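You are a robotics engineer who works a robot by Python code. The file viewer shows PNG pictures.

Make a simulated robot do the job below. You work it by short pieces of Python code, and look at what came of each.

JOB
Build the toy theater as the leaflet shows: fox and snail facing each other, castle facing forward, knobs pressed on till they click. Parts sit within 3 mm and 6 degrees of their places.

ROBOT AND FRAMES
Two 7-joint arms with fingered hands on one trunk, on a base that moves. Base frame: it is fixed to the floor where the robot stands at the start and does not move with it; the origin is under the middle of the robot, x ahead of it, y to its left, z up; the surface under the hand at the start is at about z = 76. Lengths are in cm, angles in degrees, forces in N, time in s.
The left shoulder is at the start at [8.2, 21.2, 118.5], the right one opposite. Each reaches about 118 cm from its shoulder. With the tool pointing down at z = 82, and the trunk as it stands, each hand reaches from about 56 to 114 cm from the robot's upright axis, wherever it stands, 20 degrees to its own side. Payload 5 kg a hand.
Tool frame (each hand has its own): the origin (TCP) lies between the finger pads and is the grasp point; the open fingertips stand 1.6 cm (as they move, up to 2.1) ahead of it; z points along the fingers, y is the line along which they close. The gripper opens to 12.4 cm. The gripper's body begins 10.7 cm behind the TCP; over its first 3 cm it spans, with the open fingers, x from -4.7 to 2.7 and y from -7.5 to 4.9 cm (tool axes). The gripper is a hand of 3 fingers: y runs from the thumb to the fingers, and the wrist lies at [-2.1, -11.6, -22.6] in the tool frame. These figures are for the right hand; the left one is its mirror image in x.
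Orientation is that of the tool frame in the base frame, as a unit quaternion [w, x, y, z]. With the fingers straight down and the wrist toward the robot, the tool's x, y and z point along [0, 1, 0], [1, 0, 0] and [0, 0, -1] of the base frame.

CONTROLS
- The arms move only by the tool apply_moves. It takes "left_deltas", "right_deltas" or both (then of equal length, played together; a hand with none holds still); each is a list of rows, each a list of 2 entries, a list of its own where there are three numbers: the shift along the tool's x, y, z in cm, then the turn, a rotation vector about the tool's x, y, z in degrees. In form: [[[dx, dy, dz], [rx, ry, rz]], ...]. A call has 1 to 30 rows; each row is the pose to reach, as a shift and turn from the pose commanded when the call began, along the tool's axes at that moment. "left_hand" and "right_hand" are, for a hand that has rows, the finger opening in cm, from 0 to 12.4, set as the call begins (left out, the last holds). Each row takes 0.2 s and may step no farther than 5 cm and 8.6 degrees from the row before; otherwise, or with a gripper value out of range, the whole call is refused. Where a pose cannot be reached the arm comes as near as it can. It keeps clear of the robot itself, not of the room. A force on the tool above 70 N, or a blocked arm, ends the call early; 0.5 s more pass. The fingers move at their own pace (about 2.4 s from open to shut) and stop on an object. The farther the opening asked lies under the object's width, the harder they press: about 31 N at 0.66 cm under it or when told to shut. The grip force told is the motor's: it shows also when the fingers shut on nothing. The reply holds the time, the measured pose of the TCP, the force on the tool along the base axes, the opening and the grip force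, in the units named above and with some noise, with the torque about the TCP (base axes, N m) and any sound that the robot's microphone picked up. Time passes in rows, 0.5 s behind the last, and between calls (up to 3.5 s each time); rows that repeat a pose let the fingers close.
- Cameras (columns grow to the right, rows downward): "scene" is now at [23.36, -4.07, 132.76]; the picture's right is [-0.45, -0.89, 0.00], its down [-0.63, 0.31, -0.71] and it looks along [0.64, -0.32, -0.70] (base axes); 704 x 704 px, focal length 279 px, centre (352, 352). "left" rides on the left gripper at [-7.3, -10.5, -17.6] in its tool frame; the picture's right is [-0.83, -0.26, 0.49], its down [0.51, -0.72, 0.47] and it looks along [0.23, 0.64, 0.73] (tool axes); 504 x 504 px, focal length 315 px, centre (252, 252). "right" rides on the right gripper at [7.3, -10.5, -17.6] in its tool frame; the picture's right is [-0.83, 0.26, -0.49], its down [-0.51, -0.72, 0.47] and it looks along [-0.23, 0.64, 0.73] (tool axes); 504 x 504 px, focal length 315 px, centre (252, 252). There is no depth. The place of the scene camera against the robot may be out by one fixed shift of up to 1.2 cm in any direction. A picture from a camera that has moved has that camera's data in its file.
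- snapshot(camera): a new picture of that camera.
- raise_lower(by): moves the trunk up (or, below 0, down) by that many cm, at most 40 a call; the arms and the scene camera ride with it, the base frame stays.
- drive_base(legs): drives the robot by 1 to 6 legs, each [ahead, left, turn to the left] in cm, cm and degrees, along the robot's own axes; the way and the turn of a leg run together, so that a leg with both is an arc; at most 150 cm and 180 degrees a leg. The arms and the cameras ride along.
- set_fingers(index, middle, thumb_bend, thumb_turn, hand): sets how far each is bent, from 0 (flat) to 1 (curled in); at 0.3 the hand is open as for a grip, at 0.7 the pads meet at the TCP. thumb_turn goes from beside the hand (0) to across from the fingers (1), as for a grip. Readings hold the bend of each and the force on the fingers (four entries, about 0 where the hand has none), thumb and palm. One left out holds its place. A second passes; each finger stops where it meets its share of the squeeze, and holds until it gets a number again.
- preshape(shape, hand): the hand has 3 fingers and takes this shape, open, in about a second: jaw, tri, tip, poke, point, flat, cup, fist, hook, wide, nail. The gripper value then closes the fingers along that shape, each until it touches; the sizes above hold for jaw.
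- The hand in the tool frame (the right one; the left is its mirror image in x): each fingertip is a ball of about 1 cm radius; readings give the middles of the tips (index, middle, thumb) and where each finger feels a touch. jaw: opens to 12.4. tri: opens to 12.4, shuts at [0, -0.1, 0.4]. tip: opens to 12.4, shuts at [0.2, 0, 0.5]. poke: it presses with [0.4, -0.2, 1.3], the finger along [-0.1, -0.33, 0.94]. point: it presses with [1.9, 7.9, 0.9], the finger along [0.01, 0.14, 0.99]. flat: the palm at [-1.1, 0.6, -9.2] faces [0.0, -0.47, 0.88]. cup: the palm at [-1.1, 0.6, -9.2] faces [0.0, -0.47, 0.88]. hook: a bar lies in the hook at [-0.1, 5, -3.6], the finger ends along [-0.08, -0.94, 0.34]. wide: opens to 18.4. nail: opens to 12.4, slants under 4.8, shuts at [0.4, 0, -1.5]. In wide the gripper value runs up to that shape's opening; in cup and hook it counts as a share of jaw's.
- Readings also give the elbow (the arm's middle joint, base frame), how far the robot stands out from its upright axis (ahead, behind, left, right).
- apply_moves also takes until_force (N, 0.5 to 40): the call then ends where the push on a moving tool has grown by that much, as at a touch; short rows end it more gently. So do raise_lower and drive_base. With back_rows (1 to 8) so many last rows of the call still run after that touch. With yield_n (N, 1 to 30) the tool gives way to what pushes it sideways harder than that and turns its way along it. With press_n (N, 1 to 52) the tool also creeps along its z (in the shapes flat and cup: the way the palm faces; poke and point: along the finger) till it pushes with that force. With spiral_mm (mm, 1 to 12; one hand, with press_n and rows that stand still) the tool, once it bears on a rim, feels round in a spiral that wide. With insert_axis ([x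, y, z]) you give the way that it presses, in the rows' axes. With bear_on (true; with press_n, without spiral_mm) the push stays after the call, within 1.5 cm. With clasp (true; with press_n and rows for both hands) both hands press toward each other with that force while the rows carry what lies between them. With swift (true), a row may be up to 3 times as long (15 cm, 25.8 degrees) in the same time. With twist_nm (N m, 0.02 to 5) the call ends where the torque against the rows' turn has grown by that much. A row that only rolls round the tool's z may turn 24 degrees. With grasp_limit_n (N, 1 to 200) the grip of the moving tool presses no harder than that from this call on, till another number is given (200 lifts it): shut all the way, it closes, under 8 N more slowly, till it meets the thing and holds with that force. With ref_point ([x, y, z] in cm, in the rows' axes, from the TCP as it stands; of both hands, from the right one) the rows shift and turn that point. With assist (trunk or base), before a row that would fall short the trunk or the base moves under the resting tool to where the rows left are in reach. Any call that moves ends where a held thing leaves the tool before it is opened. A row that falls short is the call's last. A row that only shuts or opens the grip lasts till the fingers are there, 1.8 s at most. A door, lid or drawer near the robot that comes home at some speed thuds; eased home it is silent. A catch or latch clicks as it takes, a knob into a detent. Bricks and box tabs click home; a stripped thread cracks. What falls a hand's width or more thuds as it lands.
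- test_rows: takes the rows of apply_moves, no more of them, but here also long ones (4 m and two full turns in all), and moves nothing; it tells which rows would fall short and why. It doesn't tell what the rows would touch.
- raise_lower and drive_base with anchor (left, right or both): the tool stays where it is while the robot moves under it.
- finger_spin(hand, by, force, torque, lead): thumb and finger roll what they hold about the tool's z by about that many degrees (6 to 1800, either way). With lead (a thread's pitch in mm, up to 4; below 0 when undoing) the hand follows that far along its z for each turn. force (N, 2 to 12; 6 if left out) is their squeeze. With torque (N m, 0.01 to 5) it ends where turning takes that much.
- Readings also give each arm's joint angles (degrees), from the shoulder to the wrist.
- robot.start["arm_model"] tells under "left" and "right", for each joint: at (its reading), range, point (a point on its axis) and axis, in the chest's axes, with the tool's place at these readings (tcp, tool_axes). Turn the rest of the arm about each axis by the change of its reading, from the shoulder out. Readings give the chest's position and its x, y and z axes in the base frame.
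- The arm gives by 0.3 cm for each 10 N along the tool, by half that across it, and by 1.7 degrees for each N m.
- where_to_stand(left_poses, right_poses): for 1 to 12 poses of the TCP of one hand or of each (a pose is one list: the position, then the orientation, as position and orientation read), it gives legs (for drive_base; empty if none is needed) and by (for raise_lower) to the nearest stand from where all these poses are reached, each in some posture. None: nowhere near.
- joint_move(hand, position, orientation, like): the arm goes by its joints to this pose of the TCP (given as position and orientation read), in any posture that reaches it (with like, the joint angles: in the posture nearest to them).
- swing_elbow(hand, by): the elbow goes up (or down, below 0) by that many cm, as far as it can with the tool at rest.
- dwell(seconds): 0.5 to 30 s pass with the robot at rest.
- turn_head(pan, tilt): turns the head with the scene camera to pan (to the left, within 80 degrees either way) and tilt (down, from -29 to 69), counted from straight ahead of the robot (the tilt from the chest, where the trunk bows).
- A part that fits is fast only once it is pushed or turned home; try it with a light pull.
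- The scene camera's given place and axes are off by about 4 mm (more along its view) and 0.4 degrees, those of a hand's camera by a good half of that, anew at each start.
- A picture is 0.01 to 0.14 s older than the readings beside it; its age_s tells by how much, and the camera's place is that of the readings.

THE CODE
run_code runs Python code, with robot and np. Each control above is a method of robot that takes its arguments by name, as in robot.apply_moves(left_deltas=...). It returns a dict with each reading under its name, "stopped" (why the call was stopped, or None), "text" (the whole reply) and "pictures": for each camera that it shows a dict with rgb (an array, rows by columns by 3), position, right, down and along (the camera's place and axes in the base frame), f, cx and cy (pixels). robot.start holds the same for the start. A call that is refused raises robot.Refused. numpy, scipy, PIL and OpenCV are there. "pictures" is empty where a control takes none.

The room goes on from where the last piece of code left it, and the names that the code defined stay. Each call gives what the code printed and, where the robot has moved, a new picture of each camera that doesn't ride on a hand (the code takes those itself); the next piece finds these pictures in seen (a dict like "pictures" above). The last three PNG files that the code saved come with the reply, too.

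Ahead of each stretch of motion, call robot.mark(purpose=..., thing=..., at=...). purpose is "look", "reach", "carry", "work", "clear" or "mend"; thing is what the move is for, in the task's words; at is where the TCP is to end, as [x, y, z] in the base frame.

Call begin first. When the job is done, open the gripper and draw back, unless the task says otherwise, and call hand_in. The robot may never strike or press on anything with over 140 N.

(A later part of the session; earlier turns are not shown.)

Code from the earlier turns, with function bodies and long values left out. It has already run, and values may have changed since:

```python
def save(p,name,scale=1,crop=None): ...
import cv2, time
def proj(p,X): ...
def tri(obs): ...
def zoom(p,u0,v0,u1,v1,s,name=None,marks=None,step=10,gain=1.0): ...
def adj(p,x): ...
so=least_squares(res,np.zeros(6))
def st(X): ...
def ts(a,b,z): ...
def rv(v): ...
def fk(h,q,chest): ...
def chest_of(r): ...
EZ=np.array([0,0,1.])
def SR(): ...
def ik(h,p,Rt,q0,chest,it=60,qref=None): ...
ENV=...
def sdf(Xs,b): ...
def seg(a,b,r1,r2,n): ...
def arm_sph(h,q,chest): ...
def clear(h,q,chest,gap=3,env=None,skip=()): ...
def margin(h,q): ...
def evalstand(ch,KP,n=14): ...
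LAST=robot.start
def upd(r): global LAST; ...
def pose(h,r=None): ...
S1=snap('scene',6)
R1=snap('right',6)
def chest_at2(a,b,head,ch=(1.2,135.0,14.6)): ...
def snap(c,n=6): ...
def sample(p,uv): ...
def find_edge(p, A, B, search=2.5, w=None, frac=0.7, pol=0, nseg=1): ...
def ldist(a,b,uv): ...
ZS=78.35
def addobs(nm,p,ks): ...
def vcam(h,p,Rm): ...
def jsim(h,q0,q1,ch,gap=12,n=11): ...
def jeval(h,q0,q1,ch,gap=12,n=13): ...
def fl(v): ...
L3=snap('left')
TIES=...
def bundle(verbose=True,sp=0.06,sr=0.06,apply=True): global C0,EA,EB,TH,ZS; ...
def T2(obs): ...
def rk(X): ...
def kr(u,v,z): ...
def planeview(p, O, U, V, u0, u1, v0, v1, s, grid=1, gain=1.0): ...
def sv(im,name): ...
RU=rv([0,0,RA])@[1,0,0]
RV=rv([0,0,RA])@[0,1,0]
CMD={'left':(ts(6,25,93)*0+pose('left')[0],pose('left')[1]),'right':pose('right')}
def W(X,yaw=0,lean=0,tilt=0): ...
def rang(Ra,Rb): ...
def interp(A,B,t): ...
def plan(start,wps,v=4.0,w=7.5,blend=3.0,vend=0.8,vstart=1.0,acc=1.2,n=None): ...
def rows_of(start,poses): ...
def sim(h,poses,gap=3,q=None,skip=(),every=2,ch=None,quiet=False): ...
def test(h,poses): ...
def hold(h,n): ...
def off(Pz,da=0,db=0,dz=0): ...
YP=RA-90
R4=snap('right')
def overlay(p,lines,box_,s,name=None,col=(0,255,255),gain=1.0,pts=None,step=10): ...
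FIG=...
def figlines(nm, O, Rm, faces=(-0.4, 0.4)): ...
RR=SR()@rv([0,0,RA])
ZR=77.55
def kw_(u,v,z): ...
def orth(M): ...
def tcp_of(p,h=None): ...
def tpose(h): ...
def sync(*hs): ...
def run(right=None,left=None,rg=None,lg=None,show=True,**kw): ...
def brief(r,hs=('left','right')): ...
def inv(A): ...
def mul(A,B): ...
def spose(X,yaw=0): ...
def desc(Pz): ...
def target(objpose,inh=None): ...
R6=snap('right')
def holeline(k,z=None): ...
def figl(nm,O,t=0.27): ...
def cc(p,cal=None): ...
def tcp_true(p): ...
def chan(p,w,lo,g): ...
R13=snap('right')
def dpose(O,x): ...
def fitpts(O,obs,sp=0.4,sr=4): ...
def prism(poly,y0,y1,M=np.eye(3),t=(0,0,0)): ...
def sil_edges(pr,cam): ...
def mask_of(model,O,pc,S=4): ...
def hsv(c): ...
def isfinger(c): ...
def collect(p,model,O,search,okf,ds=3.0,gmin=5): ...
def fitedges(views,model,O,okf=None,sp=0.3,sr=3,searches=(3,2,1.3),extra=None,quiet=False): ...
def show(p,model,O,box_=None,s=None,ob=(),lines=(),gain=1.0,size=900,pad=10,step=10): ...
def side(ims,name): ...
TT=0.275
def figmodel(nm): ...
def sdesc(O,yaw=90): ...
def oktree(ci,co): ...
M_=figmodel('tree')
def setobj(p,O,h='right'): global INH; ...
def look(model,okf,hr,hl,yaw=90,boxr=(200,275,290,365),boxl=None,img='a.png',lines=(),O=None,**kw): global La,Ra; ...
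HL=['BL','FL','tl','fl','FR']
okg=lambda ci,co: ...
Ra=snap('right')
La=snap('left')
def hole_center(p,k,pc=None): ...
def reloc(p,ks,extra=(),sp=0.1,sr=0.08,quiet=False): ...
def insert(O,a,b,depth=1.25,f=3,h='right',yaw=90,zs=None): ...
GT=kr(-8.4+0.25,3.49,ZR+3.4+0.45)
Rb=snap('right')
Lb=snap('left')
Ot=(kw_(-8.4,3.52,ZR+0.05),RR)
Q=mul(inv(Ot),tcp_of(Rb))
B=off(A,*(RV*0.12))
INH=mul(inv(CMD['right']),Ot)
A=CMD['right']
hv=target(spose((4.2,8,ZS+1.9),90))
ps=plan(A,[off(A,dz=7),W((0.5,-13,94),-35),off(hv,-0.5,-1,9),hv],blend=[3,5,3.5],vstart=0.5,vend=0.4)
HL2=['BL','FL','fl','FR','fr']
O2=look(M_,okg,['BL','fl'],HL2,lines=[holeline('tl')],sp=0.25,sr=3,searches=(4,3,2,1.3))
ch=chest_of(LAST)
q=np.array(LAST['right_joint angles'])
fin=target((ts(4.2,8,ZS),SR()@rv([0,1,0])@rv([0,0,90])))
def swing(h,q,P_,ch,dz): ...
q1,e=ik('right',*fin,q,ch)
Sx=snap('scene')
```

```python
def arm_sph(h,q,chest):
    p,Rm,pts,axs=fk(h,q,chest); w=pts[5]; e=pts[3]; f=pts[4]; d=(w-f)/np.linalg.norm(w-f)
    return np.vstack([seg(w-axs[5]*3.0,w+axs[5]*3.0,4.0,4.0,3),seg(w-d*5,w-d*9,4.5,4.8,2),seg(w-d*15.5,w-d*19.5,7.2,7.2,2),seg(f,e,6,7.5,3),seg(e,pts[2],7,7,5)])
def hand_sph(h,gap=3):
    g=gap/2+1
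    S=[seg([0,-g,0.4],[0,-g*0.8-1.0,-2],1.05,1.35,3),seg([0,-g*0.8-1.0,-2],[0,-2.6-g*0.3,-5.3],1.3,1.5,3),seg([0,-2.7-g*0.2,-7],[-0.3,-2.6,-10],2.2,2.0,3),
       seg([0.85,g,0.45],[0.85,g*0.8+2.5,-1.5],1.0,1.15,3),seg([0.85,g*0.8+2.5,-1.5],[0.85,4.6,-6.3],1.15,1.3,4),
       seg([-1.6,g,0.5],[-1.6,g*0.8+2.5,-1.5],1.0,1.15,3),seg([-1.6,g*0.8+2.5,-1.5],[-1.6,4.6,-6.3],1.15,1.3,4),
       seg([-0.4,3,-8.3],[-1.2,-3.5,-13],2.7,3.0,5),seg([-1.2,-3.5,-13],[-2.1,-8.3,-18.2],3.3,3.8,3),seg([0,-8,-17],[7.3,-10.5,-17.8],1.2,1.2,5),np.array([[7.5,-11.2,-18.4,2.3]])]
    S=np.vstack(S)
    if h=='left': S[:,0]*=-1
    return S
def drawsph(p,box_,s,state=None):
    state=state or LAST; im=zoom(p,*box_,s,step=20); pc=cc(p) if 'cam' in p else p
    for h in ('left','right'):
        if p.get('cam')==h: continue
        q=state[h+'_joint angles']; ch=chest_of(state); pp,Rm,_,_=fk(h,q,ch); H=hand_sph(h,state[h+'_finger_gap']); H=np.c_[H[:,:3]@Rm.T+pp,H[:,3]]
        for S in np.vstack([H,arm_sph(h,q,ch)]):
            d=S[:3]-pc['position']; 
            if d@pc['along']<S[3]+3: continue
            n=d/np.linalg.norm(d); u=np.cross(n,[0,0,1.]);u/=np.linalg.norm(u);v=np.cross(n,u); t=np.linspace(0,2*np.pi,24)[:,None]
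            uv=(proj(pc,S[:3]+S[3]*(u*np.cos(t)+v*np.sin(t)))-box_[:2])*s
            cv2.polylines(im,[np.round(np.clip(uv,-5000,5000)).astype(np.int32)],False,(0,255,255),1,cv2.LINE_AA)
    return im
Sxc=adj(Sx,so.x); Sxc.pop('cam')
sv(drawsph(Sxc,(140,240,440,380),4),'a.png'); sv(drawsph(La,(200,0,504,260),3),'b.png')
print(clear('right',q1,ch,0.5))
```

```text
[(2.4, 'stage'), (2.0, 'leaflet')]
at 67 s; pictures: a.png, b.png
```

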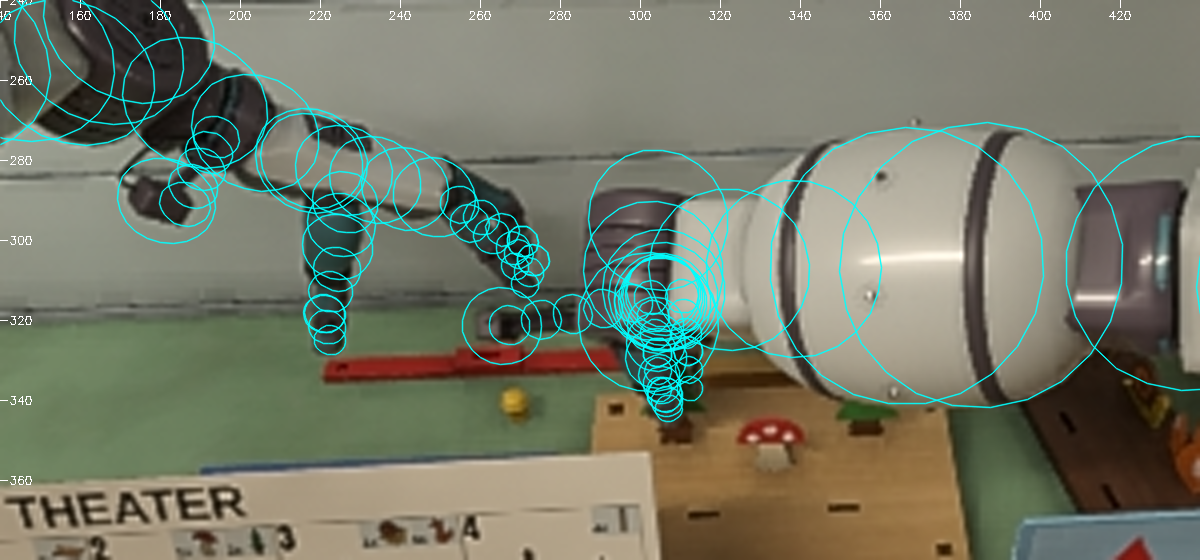

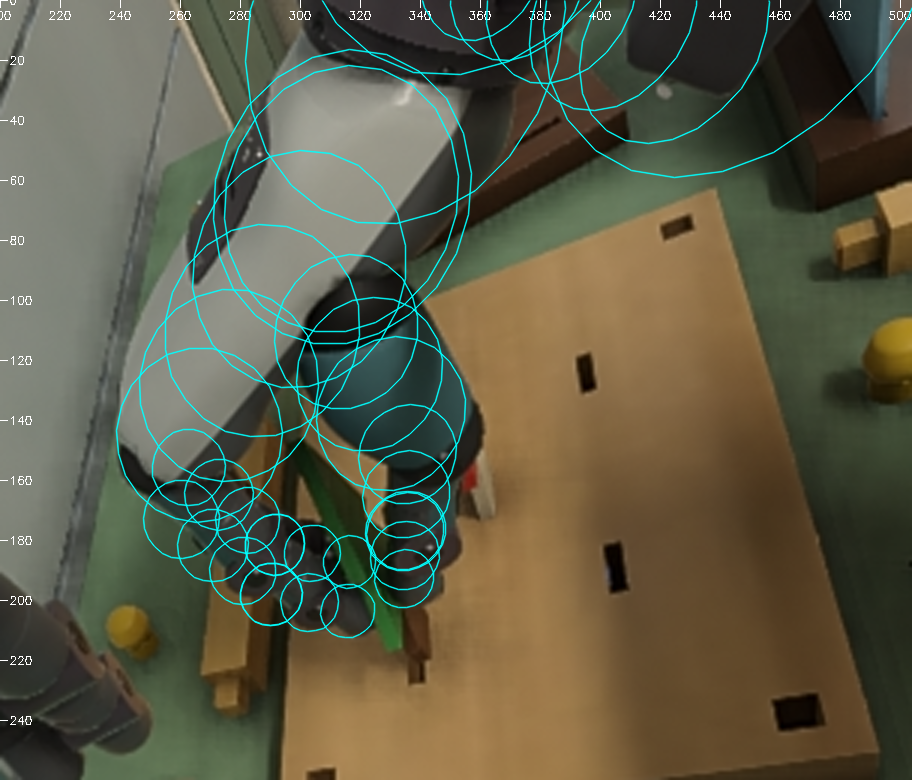

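```python
def align(O,a,b,z,yaw=90,h='right'):
    return run(**{h:plan(CMD[h],[target(spose((a,b,z),yaw))],v=1,w=3,vend=0.2,vstart=0.5,n=3)})
setobj(Ra,O2); r=align(O2,4.2,8,ZS+1.58)
O2=look(M_,okg,['BL','fl'],HL2,lines=[holeline('tl')],sp=0.15,sr=2,searches=(2.5,1.5,1.2),img='a.png')
e=sdesc(O2)
if np.abs(e[0][:2]-[4.2,8]).max()<0.2 and np.abs(e[1]).max()<2:
    setobj(Ra,O2); r=insert(O2,4.2,8)
    O2=look(M_,okg,['BL','fl'],HL2,lines=[holeline('tl')],sp=0.15,sr=2,searches=(2.5,1.5,1.2),img='b.png')
```

```text
right at [ 4.3   8.56 83.76] err [ 0.01  0.06 -0.11] rot [-0.33 -0.13  0.29]
t 68.3 stopped: None
  right F [ 0.08 -0.29 -0.4 ] T [-0.02  0.01 -0.03] gap 0.17 grip 10.0 [6.1, 2.8, 0.1, 0.0, 8.9, 0.0] tips [[0.94, 0.74, 0.42], [-1.64, 0.8, 0.5], [0.0, -1.51, 0.31]] touch [[0.82, -0.05, 0.36], [-1.58, 0.08, 0.37], [0.02, -0.67, 0.44]]
     q [85.4, 16.5, -98.9, 83.1, 30.3, -66.3, 87.3] [(3.8, 'stage'), (1.8, 'leaflet')]
reloc right ['BL', 'fl'] [-0.11  0.02 -0.  ] [ 0.02  0.01 -0.05] res 0.09
reloc left ['BL', 'FL', 'fl', 'FR', 'fr'] [ 0.01  0.14 -0.07] [0.01 0.   0.03] res 0.14
expected (array([ 4.1 ,  8.05, 80.1 ]), array([-0.31, -0.13,  0.23]))
fit n [26, 21] rms px 0.17 moved [ 0.01  0.06  0.01  0.39 -0.05 -1.04] sd [0.03 0.04 0.03 0.24 0.34 0.7 ]
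measured (array([ 4.03,  8.06, 80.11]), array([-0.26,  0.26, -0.81])) tab [ 4.03  8.05 78.86]
right at [ 4.54  8.56 82.35] err [0.22 0.06 0.43] rot [ 0.29  0.12 -0.27]
t 70.2 stopped: stopped in row 6 (right hand): the force on the tool changed by as much as was asked; the commanded pose now lies on the row's line, as far along as the tool got
  * stopped in row 6 (right hand) the force on the tool changed by as much as was asked; the commanded pose now lies on the row's line, as far along as the tool got
  right F [-0.17 -1.2   0.5 ] T [0.   0.02 0.02] gap 0.14 grip 9.4 [5.5, 3.4, 0.0, 0.0, 9.2, 0.0] tips [[0.94, 0.74, 0.42], [-1.5, 0.83, 0.53], [0.0, -1.51, 0.31]] touch [[0.78, 0.02, 0.55], [-1.56, -0.01, 0.38], [-0.03, -0.58, 0.45]]
     q [84.8, 16.4, -99.7, 81.8, 29.7, -64.2, 87.5] [(2.3, 'stage'), (1.8, 'leaflet')]
reloc right ['BL', 'fl'] [-0.12 -0.06 -0.02] [-0.01  0.03 -0.02] res 0.02
reloc left ['BL', 'FL', 'fl', 'FR', 'fr'] [ 0.01  0.14 -0.07] [0.02 0.   0.03] res 0.14
expected (array([ 4.27,  8.01, 78.68]), array([ 0.28,  0.15, -0.29]))
fit n [27, 21] rms px 0.16 moved [-0.08  0.09 -0.01  1.29  1.77 -1.46] sd [0.03 0.04 0.03 0.26 0.31 0.78]
measured (array([ 4.18,  7.93, 78.66]), array([-1.49,  1.44, -1.75])) tab [ 4.15  7.9  77.41]
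at 70 s; pictures: scene, a.png, b.png
```

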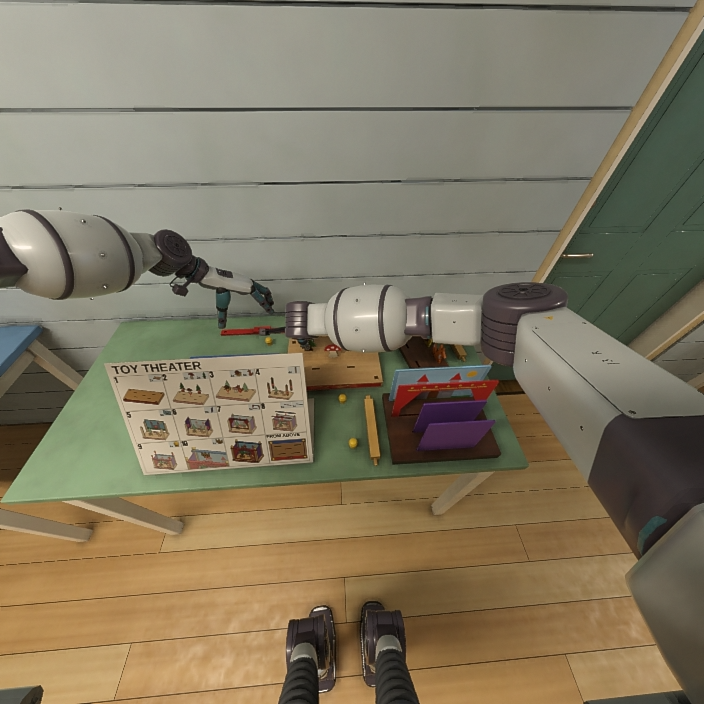

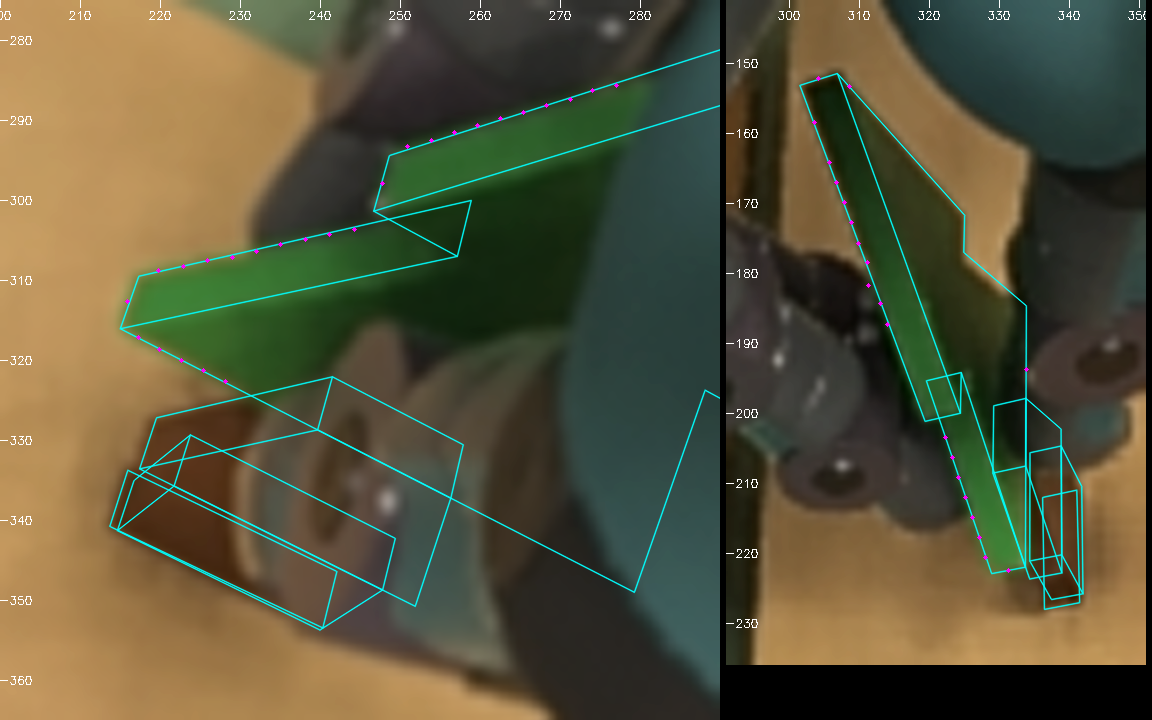

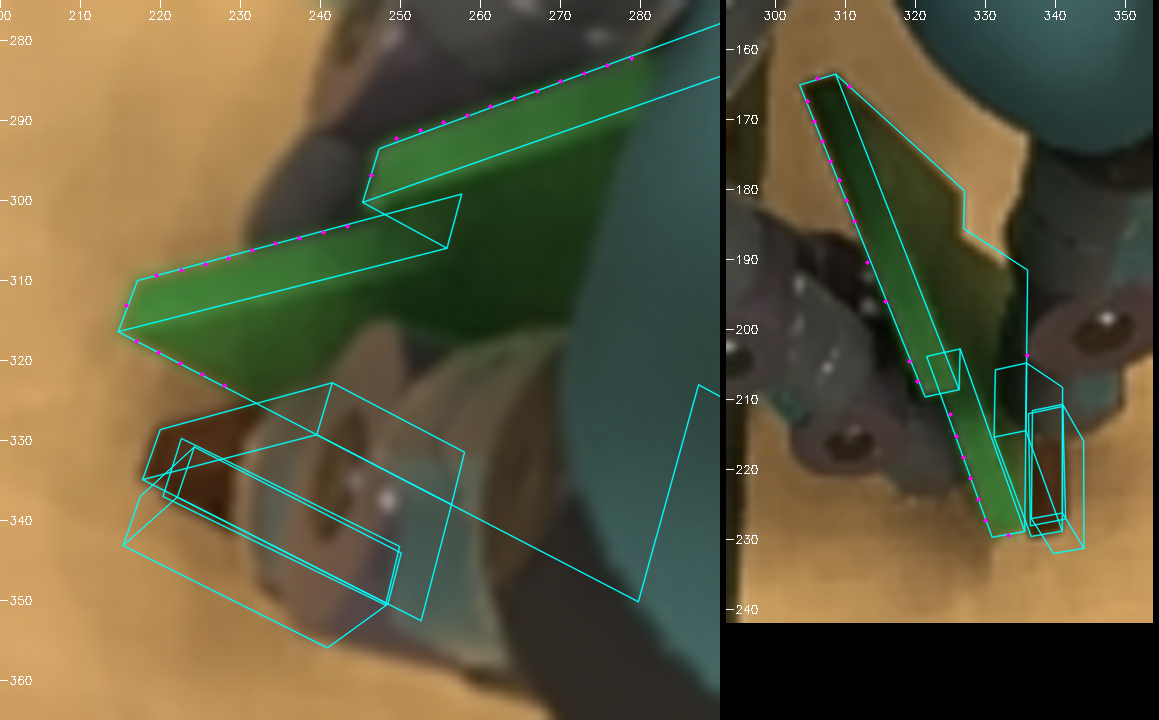

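```python
a=planeview(Lb,kr(0,-3.24,ZR),RU,EZ,-5,5,-1.5,7,70,gain=1.5); b=planeview(R4,kr(-8.4,-3.24,ZR),RU,EZ,-5,5,-1.5,9,60,gain=1.4); c=planeview(L3,kr(-8.4,-3.24,ZR),RU,EZ,-5,5,-1.5,9,60,gain=1.5)
d=planeview(R1,kr(-8.4,-3.24,ZR),RU,EZ,-5,5,-1.5,9,60,gain=1.4);e=planeview(R6,kr(0,-3.24,ZR),RU,EZ,-5,5,-1.5,7,70,gain=1.4)
side([a,e],'a.png');side([b,c],'b.png')
sync('right');A=CMD['right']
GS=kr(0.5,-3.55,ZR+3.4)
ps=plan(A,[off(A,dz=10.5),W((4,-14,94),45),W(GS+[0,0,9],YP+180),W(GS,YP+180)],blend=[2.5,6,3],vstart=0.5,vend=0.5)
q=sim('right',ps,3,every=4); test('right',ps)
ps2=plan(ps[-1],[off(ps[-1],dz=7),W((-3,-10,93),140),W((-3.6,5.6,90),180),W((-3.6,5.6,82),180)])
q=sim('right',ps2,0.5,q=q,every=4)
```

```text
0 [ 4.54  8.56 83.42] [ 86.  17. -99.  83.  30. -65.  87.] 0.0 [(3.5, 'stage'), (1.9, 'leaflet')]
    4 [ 4.43  3.97 93.09] [ 93.  25. -97.  93.  39. -62.  75.] 0.0 [(9.6, 'leaflet'), (9.9, 'leaflet')]
    8 [  4.11 -10.34  93.78] [  99.   41. -104.   93.   69.  -37.   25.] 0.0 [(14.0, 'stage'), (20.7, 'sky')]
    12 [  5.27 -21.05  92.46] [ 94.  45. -97.  78. 113. -46. -48.] 0.01 [(13.1, 'stage'), (18.6, 'wall')]
    16 [  6.97 -30.44  90.4 ] [ 90.  39. -90.  52. 125. -74. -93.] 0.0 [(11.7, 'frack'), (12.0, 'wall')]
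    20 [  7.34 -32.49  81.79] [  84.   30.  -90.   34.  126.  -79. -109.] 0.0 [(3.1, 'frack'), (10.0, 'wall')]
    21 [  7.34 -32.49  80.95] [  84.   29.  -90.   32.  126.  -79. -110.] 0.0 [(2.2, 'frack'), (10.0, 'wall')]
sim right 22 rows hand (2.2, 'frack', 21) arm (1.9, 'leaflet', 0) err 0.01 margin 30 q [  84.   29.  -90.   32.  126.  -79. -110.]
test: every row is in reach
    0 [  7.34 -32.49  82.49] [  85.   31.  -90.   35.  125.  -79. -108.] 0.0 [(3.8, 'frack'), (10.1, 'wall')]
    4 [  3.43 -23.97  89.86] [  90.   35.  -92.   56.  123.  -81. -103.] 0.0 [(11.2, 'frack'), (11.5, 'wall')]
    8 [ -2.73 -10.05  92.75] [  93.   28.  -93.   68.  120.  -86. -105.] 0.0 [(11.8, 'sky'), (13.7, 'wall')]
    12 [-3.44  1.55 90.78] [  93.   11.  -97.   56.  116.  -97. -125.] 0.0 [(8.4, 'leaflet'), (12.6, 'wall')]
    16 [-3.6   5.6  83.12] [  88.    1. -100.   43.  111.  -99. -138.] 0.0 [(3.3, 'stage'), (11.2, 'leaflet')]
    17 [-3.6  5.6 82. ] [  87.   -0. -100.   41.  111.  -98. -139.] 0.0 [(2.1, 'stage'), (10.6, 'leaflet')]
sim right 18 rows hand (2.1, 'stage', 17) arm (10.1, 'wall', 0) err 0.0 margin 15 q [  87.   -0. -100.   41.  111.  -98. -139.]
at 70 s; pictures: scene, a.png, b.png
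```

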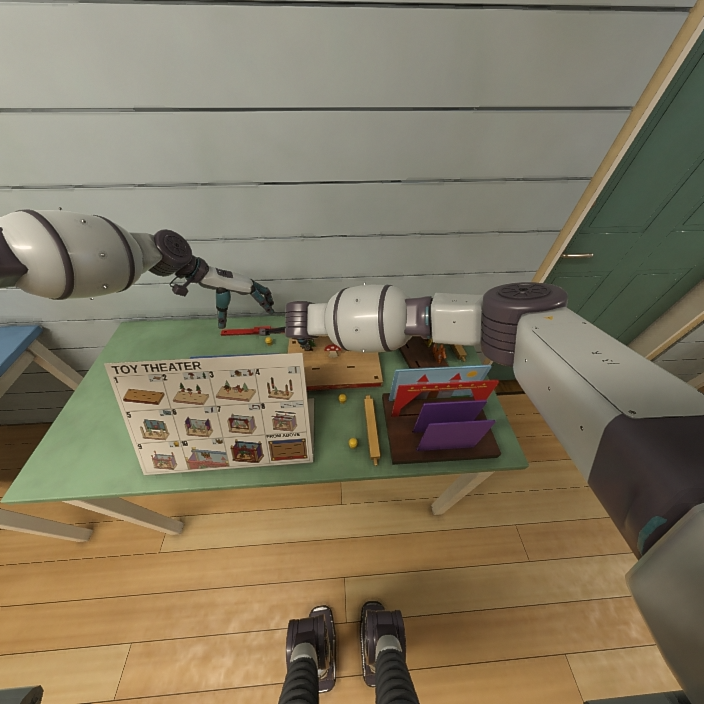

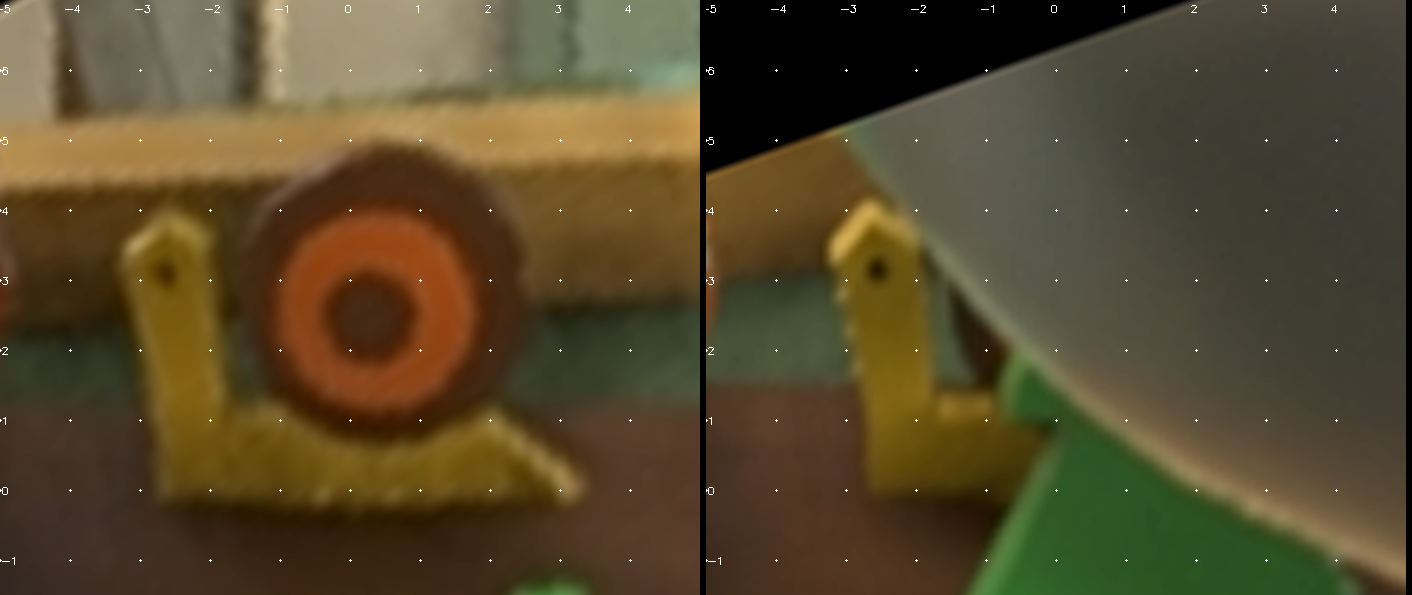

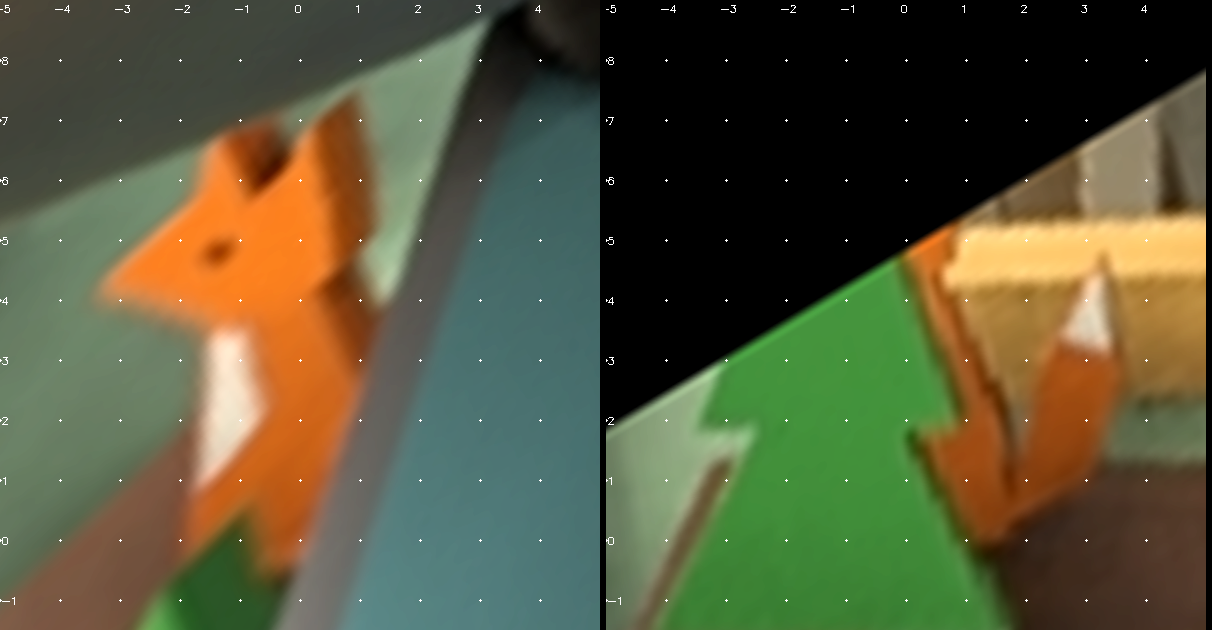

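```python
t_=np.linspace(0,2*np.pi,17)[:-1]
FIG['snail']=[np.array([[-2.78,0],[3.2,0],[2.0,1.0],[-1.8,1.05],[-2.1,3.4],[-2.7,3.8],[-3.25,3.3]]),np.c_[0.27+1.97*np.cos(t_),2.62+1.97*np.sin(t_)]]
FIG['fox']=[np.array([[-1.85,0],[1.75,0],[1.75,1.0],[0.25,4.15],[0.6,4.8],[0.2,6.85],[-0.75,5.7],[-1.4,6.7],[-1.7,5.6],[-3.4,4.1],[-1.55,3.45]]),np.array([[1.5,0.05],[3.1,0.9],[3.6,2.9],[3.3,4.6],[2.3,2.7],[1.9,1.0]])]
GS=kr(0.03,-3.56,ZR+3.1)
ps=[A,A]+plan(A,[off(A,dz=11),W((4,-14,94),45),W(GS+[0,0,9],YP+180),W(GS,YP+180)],blend=[2.5,6,3],vstart=0.5,vend=0.5)
robot.mark(purpose='reach',thing='snail',at=fl(ts(*GS)))
r=run(right=ps,rg=3.0)
Rb=snap('right');Lb=snap('left');reloc(Lb,HL2)
Ot=(kw_(0.1,-3.51,ZR+0.05),RR); M_=figmodel('snail')
Q=mul(inv(Ot),tcp_of(Rb)); print('tips in frame',np.array(LAST['right_fingertips'])@Q[1].T+Q[0])
side([show(Rb,M_,Ot,(130,270,300,400),5,lines=figl('fox',(kw_(-8.4,-3.51,ZR+0.05),RR)),gain=1.3),show(Lb,M_,Ot,(280,0,420,240),4,lines=figl('tree',spose((4.2,8,ZS),90))+figl('fox',(kw_(-8.4,-3.51,ZR+0.05),RR)),gain=1.3)],'a.png'); save(Rb,'b.png',1.5)
```

```text
right at [  6.81 -32.34  80.69] err [-0.07  0.26  0.04] rot [-0.12 -0.22  0.08]
t 76.5 stopped: None
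  right F [-0.19  0.99  0.8 ] T [-0.03 -0.01  0.01] gap 3.03 grip 0.1 [0.0, 0.1, 0.0, 0.0, 0.1, 0.0] tips [[0.88, 2.53, 0.49], [-1.5, 2.38, 0.56], [0.03, -2.58, 0.23]] touch None
     q [82.3, 30.2, -85.5, 34.1, 122.0, -79.3, -109.0] [(1.9, 'frack'), (10.6, 'wall')]
reloc left ['BL', 'FL', 'fl', 'FR', 'fr'] [ 0.01  0.14 -0.08] [0.01 0.01 0.03] res 0.17
tips in frame [[-0.96  2.75  2.59]
 [ 1.42  2.6   2.53]
 [-0.11 -2.36  2.87]]
at 77 s; pictures: scene, a.png, b.png
```

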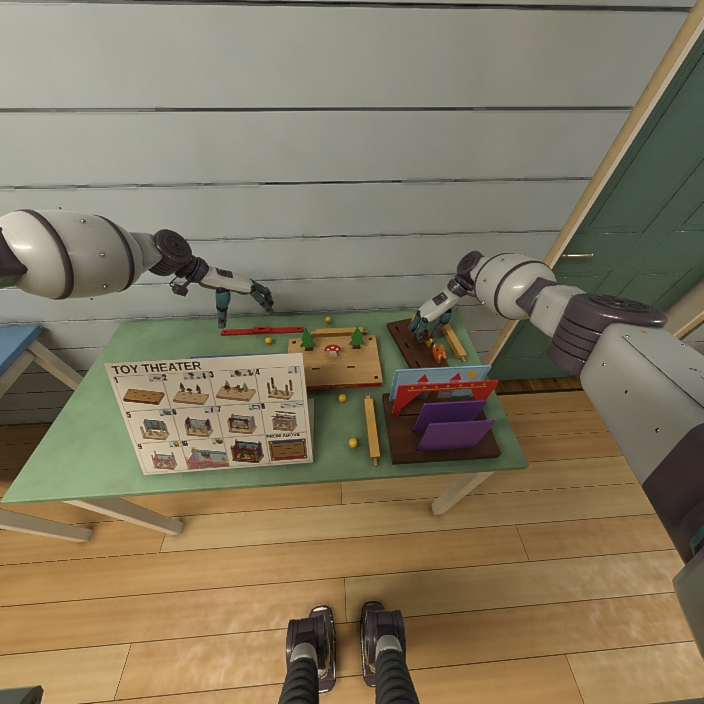

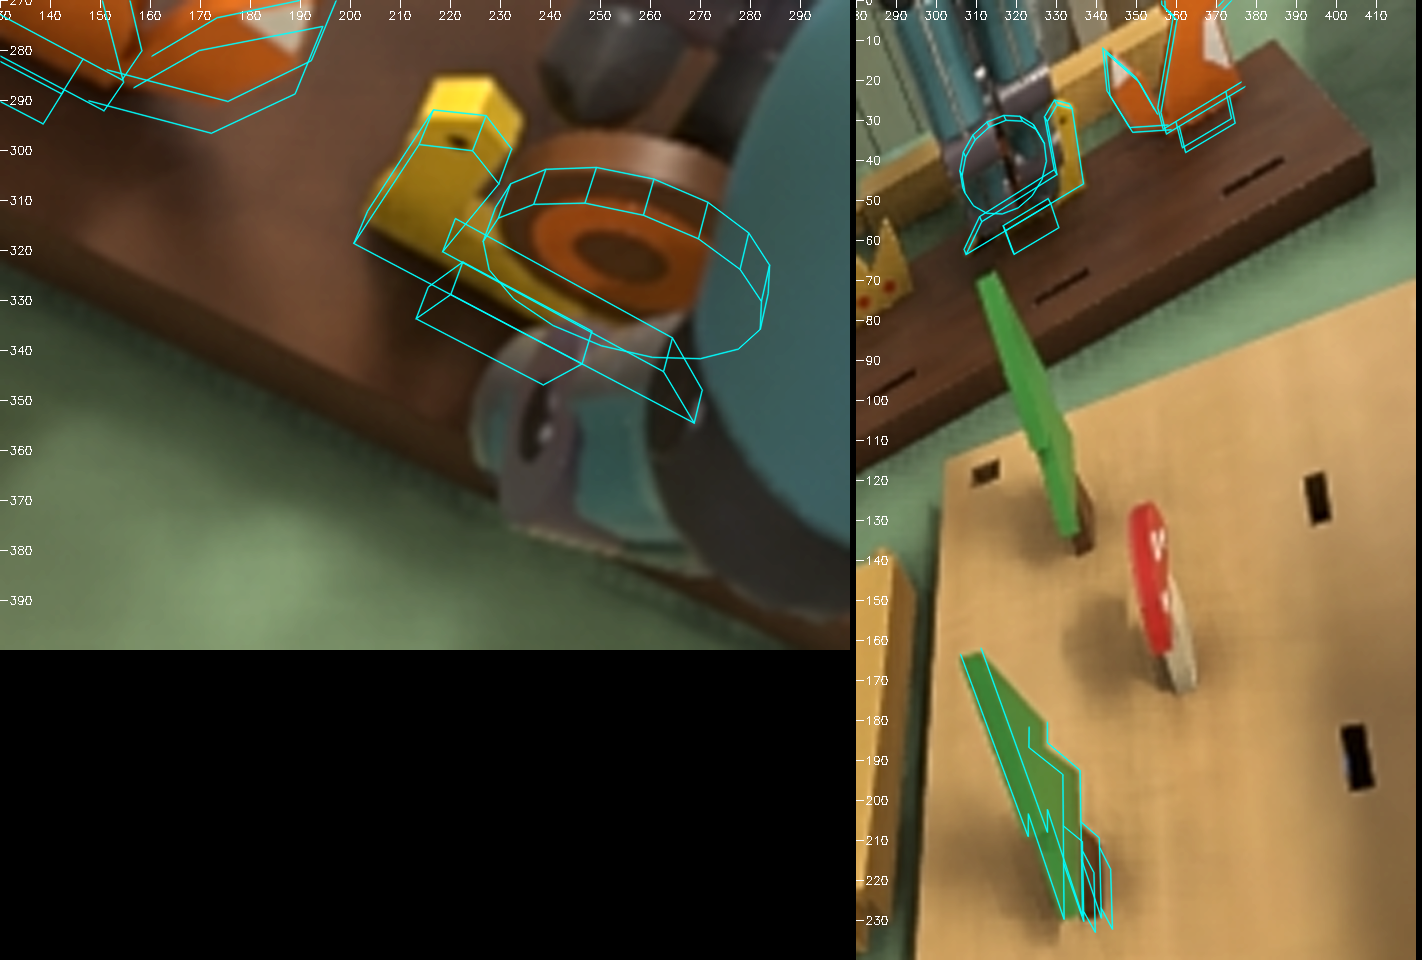

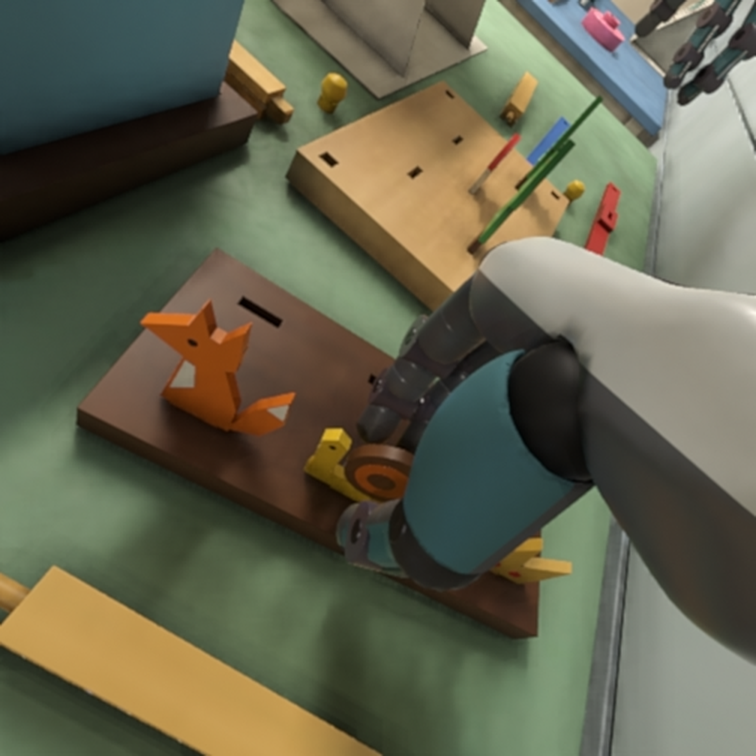

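```python
def crops(p,uvs,r=12,s=10,gain=1.4):
    ims=[]
    for u,v in uvs:
        u0=int(np.clip(u-r,0,p['rgb'].shape[0]-2*r));v0=int(np.clip(v-r,0,p['rgb'].shape[0]-2*r))
        ims.append(zoom(p,u0,v0,u0+2*r,v0+2*r,s,step=5,gain=gain))
    return ims
Rs=Rb
side(crops(Rs,[(145,167),(53,274),(358,421),(173,208)],14,11),'a.png')
side(crops(R4,[(204,251),(148,358),(378,463)],14,11)+crops(R13,[(356,433)],14,11),'b.png')
side(crops(Lb,[(331,73),(379,44),(288,97),(407,37)],14,11,1.8),'c.png')
print([(k,hole_center(Rs,k)) for k in ('FR','fr','fl','FL','BL')])
```

```text
[('FR', (array([219.3 , 106.35]), array([ -8.32, -12.91]), array([1.23, 1.2 ]))), ('fr', (array([276.89, 114.93]), array([-3.73, -5.31]), array([0.67, 2.4 ]))), ('fl', (array([305.39,  93.51]), array([-3.7 ,  5.84]), array([0.6 , 2.37]))), ('FL', (array([299.8 ,  63.11]), array([-8.3 , 13.37]), array([1.07, 1.13]))), ('BL', (array([370.16, 130.37]), array([ 8.03, 13.43]), array([1.13, 1.13])))]
at 77 s; pictures: a.png, b.png, c.png
```

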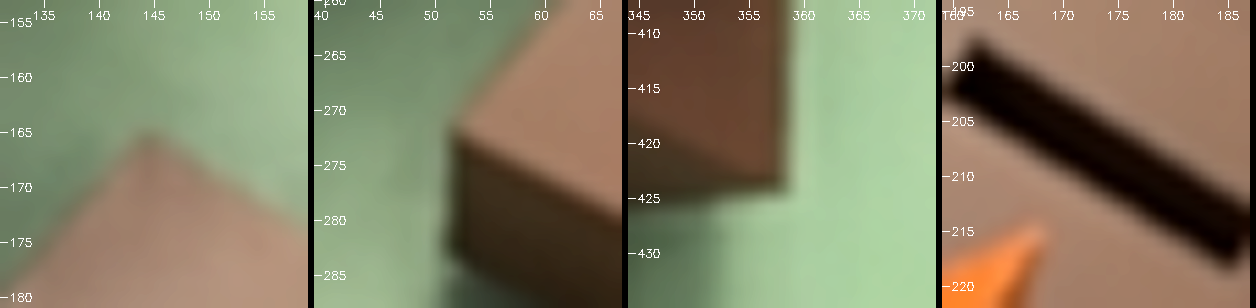

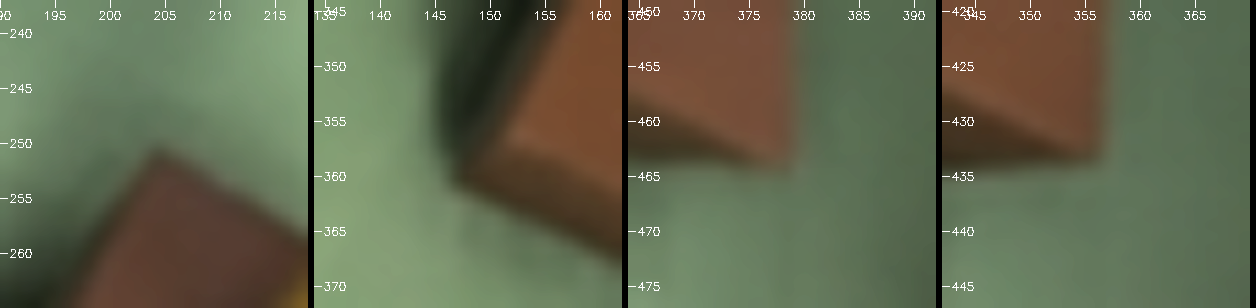

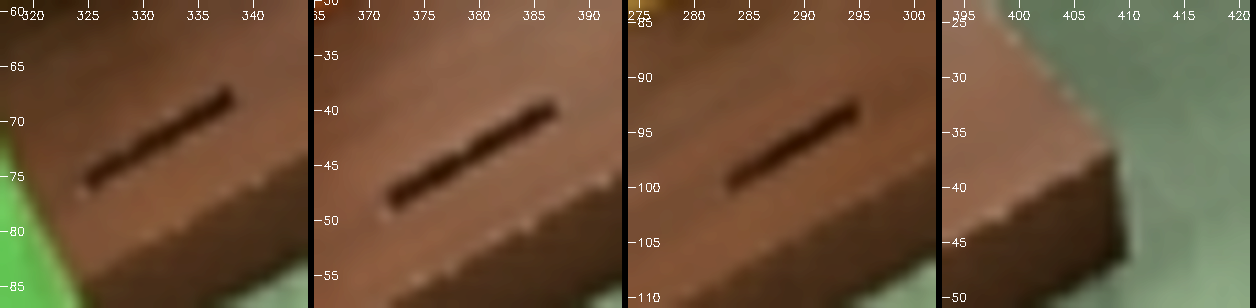

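```python
Ls=Lb; Ls.pop('adj',None)
addobs('Rs',Rs,['FR','fr','fl','FL','BL']); addobs('Ls',Ls,['BL','FL','fl','FR','fr','BR'])
TIES['rk4']=[o for o in TIES['rk4'] if o[0]!='R4']+[('R4',R4,(379.3,465.2)),('R13',R13,(356.8,434)),('Rs',Rs,(144.5,164.7)),('Ls',Ls,(408.8,36.6))]
TIES['rk3'].append(('Rs',Rs,(51.6,271.7))); TIES['rk2']+=[('Rs',Rs,(358.6,424.7)),('R4',R4,(204.3,250.2))]; TIES['rk1'].append(('R4',R4,(151.5,356.5)))
TIES['slot2']=[('Rs',Rs,(173.6,207.9)),('Ls',Ls,(379.4,44.1))]
tp=bundle(sp=0.09,sr=0.07)
RA=np.degrees(np.arctan2(*(tp['rk1']-tp['rk4']+tp['rk2']-tp['rk3'])[[1,0]])); RC=(tp['rk1']+tp['rk2']+tp['rk3']+tp['rk4'])/4; ZR=RC[2]; RC[2]=0; print(RA,RC,ZR,rk(tp['slot2']),rk(tp['t1apex']))
RU=rv([0,0,RA])@[1,0,0]; RV=rv([0,0,RA])@[0,1,0]; RR=SR()@rv([0,0,RA]); YP=RA-90
```

```text
Rs FR (array([219.3 , 106.35]), array([-0.12,  0.29]), array([1.23, 1.2 ]))
Rs fr (array([276.89, 114.93]), array([-0.13,  0.29]), array([0.67, 2.4 ]))
Rs fl (array([305.39,  93.51]), array([-0.1 ,  0.24]), array([0.6 , 2.37]))
Rs FL (array([299.8 ,  63.11]), array([-0.1 ,  0.17]), array([1.07, 1.13]))
Rs BL (array([370.16, 130.37]), array([-0.17,  0.23]), array([1.13, 1.13]))
Ls BL (array([307.02, 261.09]), array([ 0.04, -0.19]), array([1.27, 1.27]))
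Ls FL (array([466.3 , 237.58]), array([-0.02, -0.2 ]), array([1.3 , 1.27]))
Ls fl (array([405.48, 189.2 ]), array([-0.03, -0.22]), array([0.67, 2.47]))
Ls FR (array([425.74,  75.91]), array([-0.04, -0.24]), array([1.27, 1.2 ]))
Ls fr (array([395.42, 124.54]), array([-0.03, -0.22]), array([0.67, 2.47]))
Ls BR (array([312.46, 118.38]), array([-0.03, -0.22]), array([1.17, 1.17]))
left [-0.04  0.18 -0.25  0.14  0.06  0.11] [0.11 0.1  0.12 0.08 0.09 0.08]
right [-0.11  0.27 -0.1   0.25  0.02  0.13] [0.09 0.09 0.11 0.07 0.07 0.07]
stage [-0.05  0.05  0.03 78.68] [0.05 0.05 0.08 0.15] old [-0.04  0.05  0.01] rms 0.46441173768558625 2.0275508811380405
   L0 [ 0.05 -0.01  0.03 -0.01 -0.03  0.  ]
   L1 [-0.04  0.    0.   -0.    0.02 -0.01]
   L2 [ 0.05  0.03  0.    0.01 -0.03  0.02]
   L3 [-0.03  0.01  0.03  0.02  0.01 -0.07]
   Ls [-0.    0.09 -0.05  0.01  0.    0.03]
   R0 [ 0.    0.01 -0.01 -0.01  0.01  0.02]
   R1 [-0.02  0.01  0.    0.02  0.01 -0.  ]
   R13 [ 0.04  0.03 -0.05  0.01 -0.02 -0.  ]
   R2 [ 0.05 -0.    0.07 -0.02 -0.05  0.02]
   R3 [ 0.05  0.04 -0.04  0.01 -0.02  0.05]
   R4 [-0.13 -0.1  -0.01  0.    0.03 -0.  ]
   R6 [-0.01  0.06 -0.    0.02 -0.01  0.01]
   R7 [-0.02 -0.04  0.01 -0.02  0.01 -0.04]
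   Rs [ 0.01 -0.13  0.01 -0.01 -0.   -0.03]
{'rk1': array([ 16.9 , -20.45,  77.57]), 'rk4': array([ -7.38, -25.98,  77.58]), 'rk2': array([ 19.56, -32.01,  77.65]), 'rk3': array([ -4.65, -37.63,  77.54]), 't1apex': array([  5.36, -25.32,  88.07]), 't1near': array([  2.68, -25.91,  79.65]), 't2near': array([ -5.59, -27.82,  79.66]), 'slot2': array([ -2.98, -27.53,  77.59])} [ 86.21 -30.53   0.  ] -16.315879337423574
12.955643586997034 [  6.11 -29.02   0.  ] 77.58489399538097 [-8.53  3.49 77.59] [ 0.1   3.77 88.07]
at 77 s; pictures: none, as the robot has not moved
```

```python
reloc(Rs,['FR','fr','fl','FL','BL'],extra=[(ts(*tp['rk4']),(144.5,164.7)),(ts(*tp['rk3']),(51.6,271.7)),(ts(*tp['rk2']),(358.6,424.7))])
Ot=(kw_(0.0,-3.49,ZR),RR); Of=(kw_(-8.5,-3.49,ZR),RR)
Q=mul(inv(Ot),tcp_true(Rs)); print('tips in frame',np.array(LAST['right_fingertips'])@Q[1].T+Q[0])
a=planeview(Rs,kr(0,-3.49-TT,ZR),RU,EZ,-4.5,4,-1,6,70,gain=1.4); b=planeview(Rs,kr(-8.5,-3.49-TT,ZR),RU,EZ,-4.5,5,-1,8.5,70,gain=1.3)
side([a,b],'a.png')
```

```text
reloc right ['FR', 'fr', 'fl', 'FL', 'BL'] [ 0.06 -0.12  0.02] [-0.01  0.03 -0.03] res 0.26
tips in frame [[-0.89  2.42  2.62]
 [ 1.49  2.27  2.56]
 [-0.04 -2.69  2.9 ]]
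at 77 s; pictures: a.png
```

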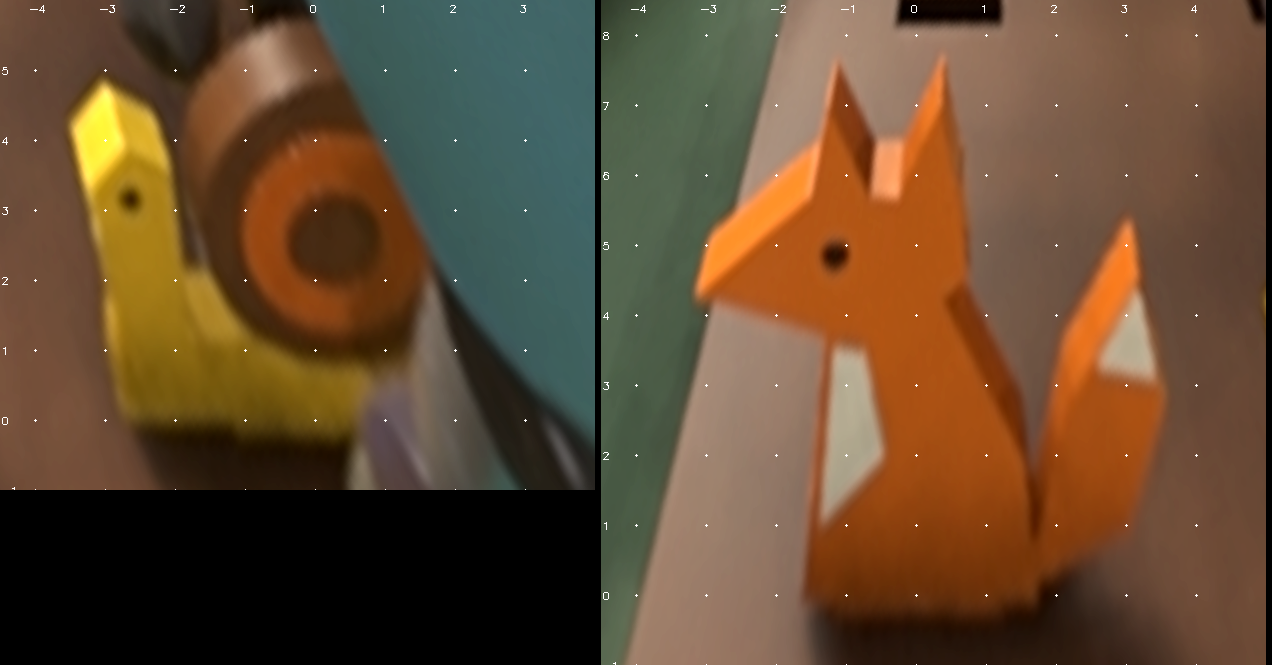

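```python
FIG['snail']=[np.array([[-2.75,0],[3.2,0],[2.0,1.05],[-1.75,1.15],[-2.1,3.5],[-2.7,3.9],[-3.25,3.35]]),np.c_[0.27+1.97*np.cos(t_),2.65+1.97*np.sin(t_)]]
FIG['fox']=[np.array([[-1.6,0],[1.7,0],[1.6,1.6],[1.35,2.2],[0.4,4.25],[0.72,4.7],[0.35,6.8],[-0.25,5.65],[-0.65,5.65],[-1.15,6.8],[-1.5,5.6],[-3.2,4.2],[-1.3,3.7]]),np.array([[1.65,0.05],[3.1,0.9],[3.55,2.9],[3.15,4.5],[2.3,2.9],[1.8,1.0]])]
M_=figmodel('snail'); CMD['right']=tcp_true(Rs)
A=CMD['right']; B=off(A,*(RV*0.14))
r=run(right=[B]*6,rg=0,grasp_limit_n=10)
assert r['right_grasp_force']>7
INH=mul(inv(B),Ot); print(INH[0])
A=CMD['right']; hv=target(spose((-3.6,5.6,ZS+1.9),90))
ps=plan(A,[off(A,dz=8),W((-3,-12,92),140),off(hv,-0.5,-1,7.5),hv],blend=[3,5,3.5],vstart=0.5,vend=0.4)
sim('right',ps,0.5,quiet=True); test('right',ps); print(st(hv[0]),SR().T@hv[1][:,1])
```

```text
right at [  6.81 -32.31  80.6 ] err [-0.06  0.08 -0.11] rot [ 0.    0.01 -0.  ]
t 78.2 stopped: None
  right F [-0.11  0.03  0.09] T [ 0.05  0.01 -0.01] gap 0.43 grip 9.2 [6.4, 2.0, 0.0, 0.0, 7.5, 0.1] tips [[0.87, 0.68, 0.53], [-1.61, 0.91, 0.41], [0.07, -1.39, 0.26]] touch [[0.77, -0.03, 0.43], [-1.61, 0.1, 0.58], [0.0, -0.53, 0.21]]
     q [82.9, 30.3, -88.0, 34.5, 124.1, -78.5, -109.1] [(1.8, 'frack'), (10.6, 'wall')]
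[-0.   -0.02  3.12]
sim right 18 rows hand (3.0, 'frack', 0) arm (10.7, 'wall', 0) err 0.01 margin 15 q [  88.    1.  -99.   44.  110.  -99. -137.]
test: every row is in reach
[-3.63  5.59 83.7 ] [-1.  0. -0.]
at 78 s; pictures: scene
```

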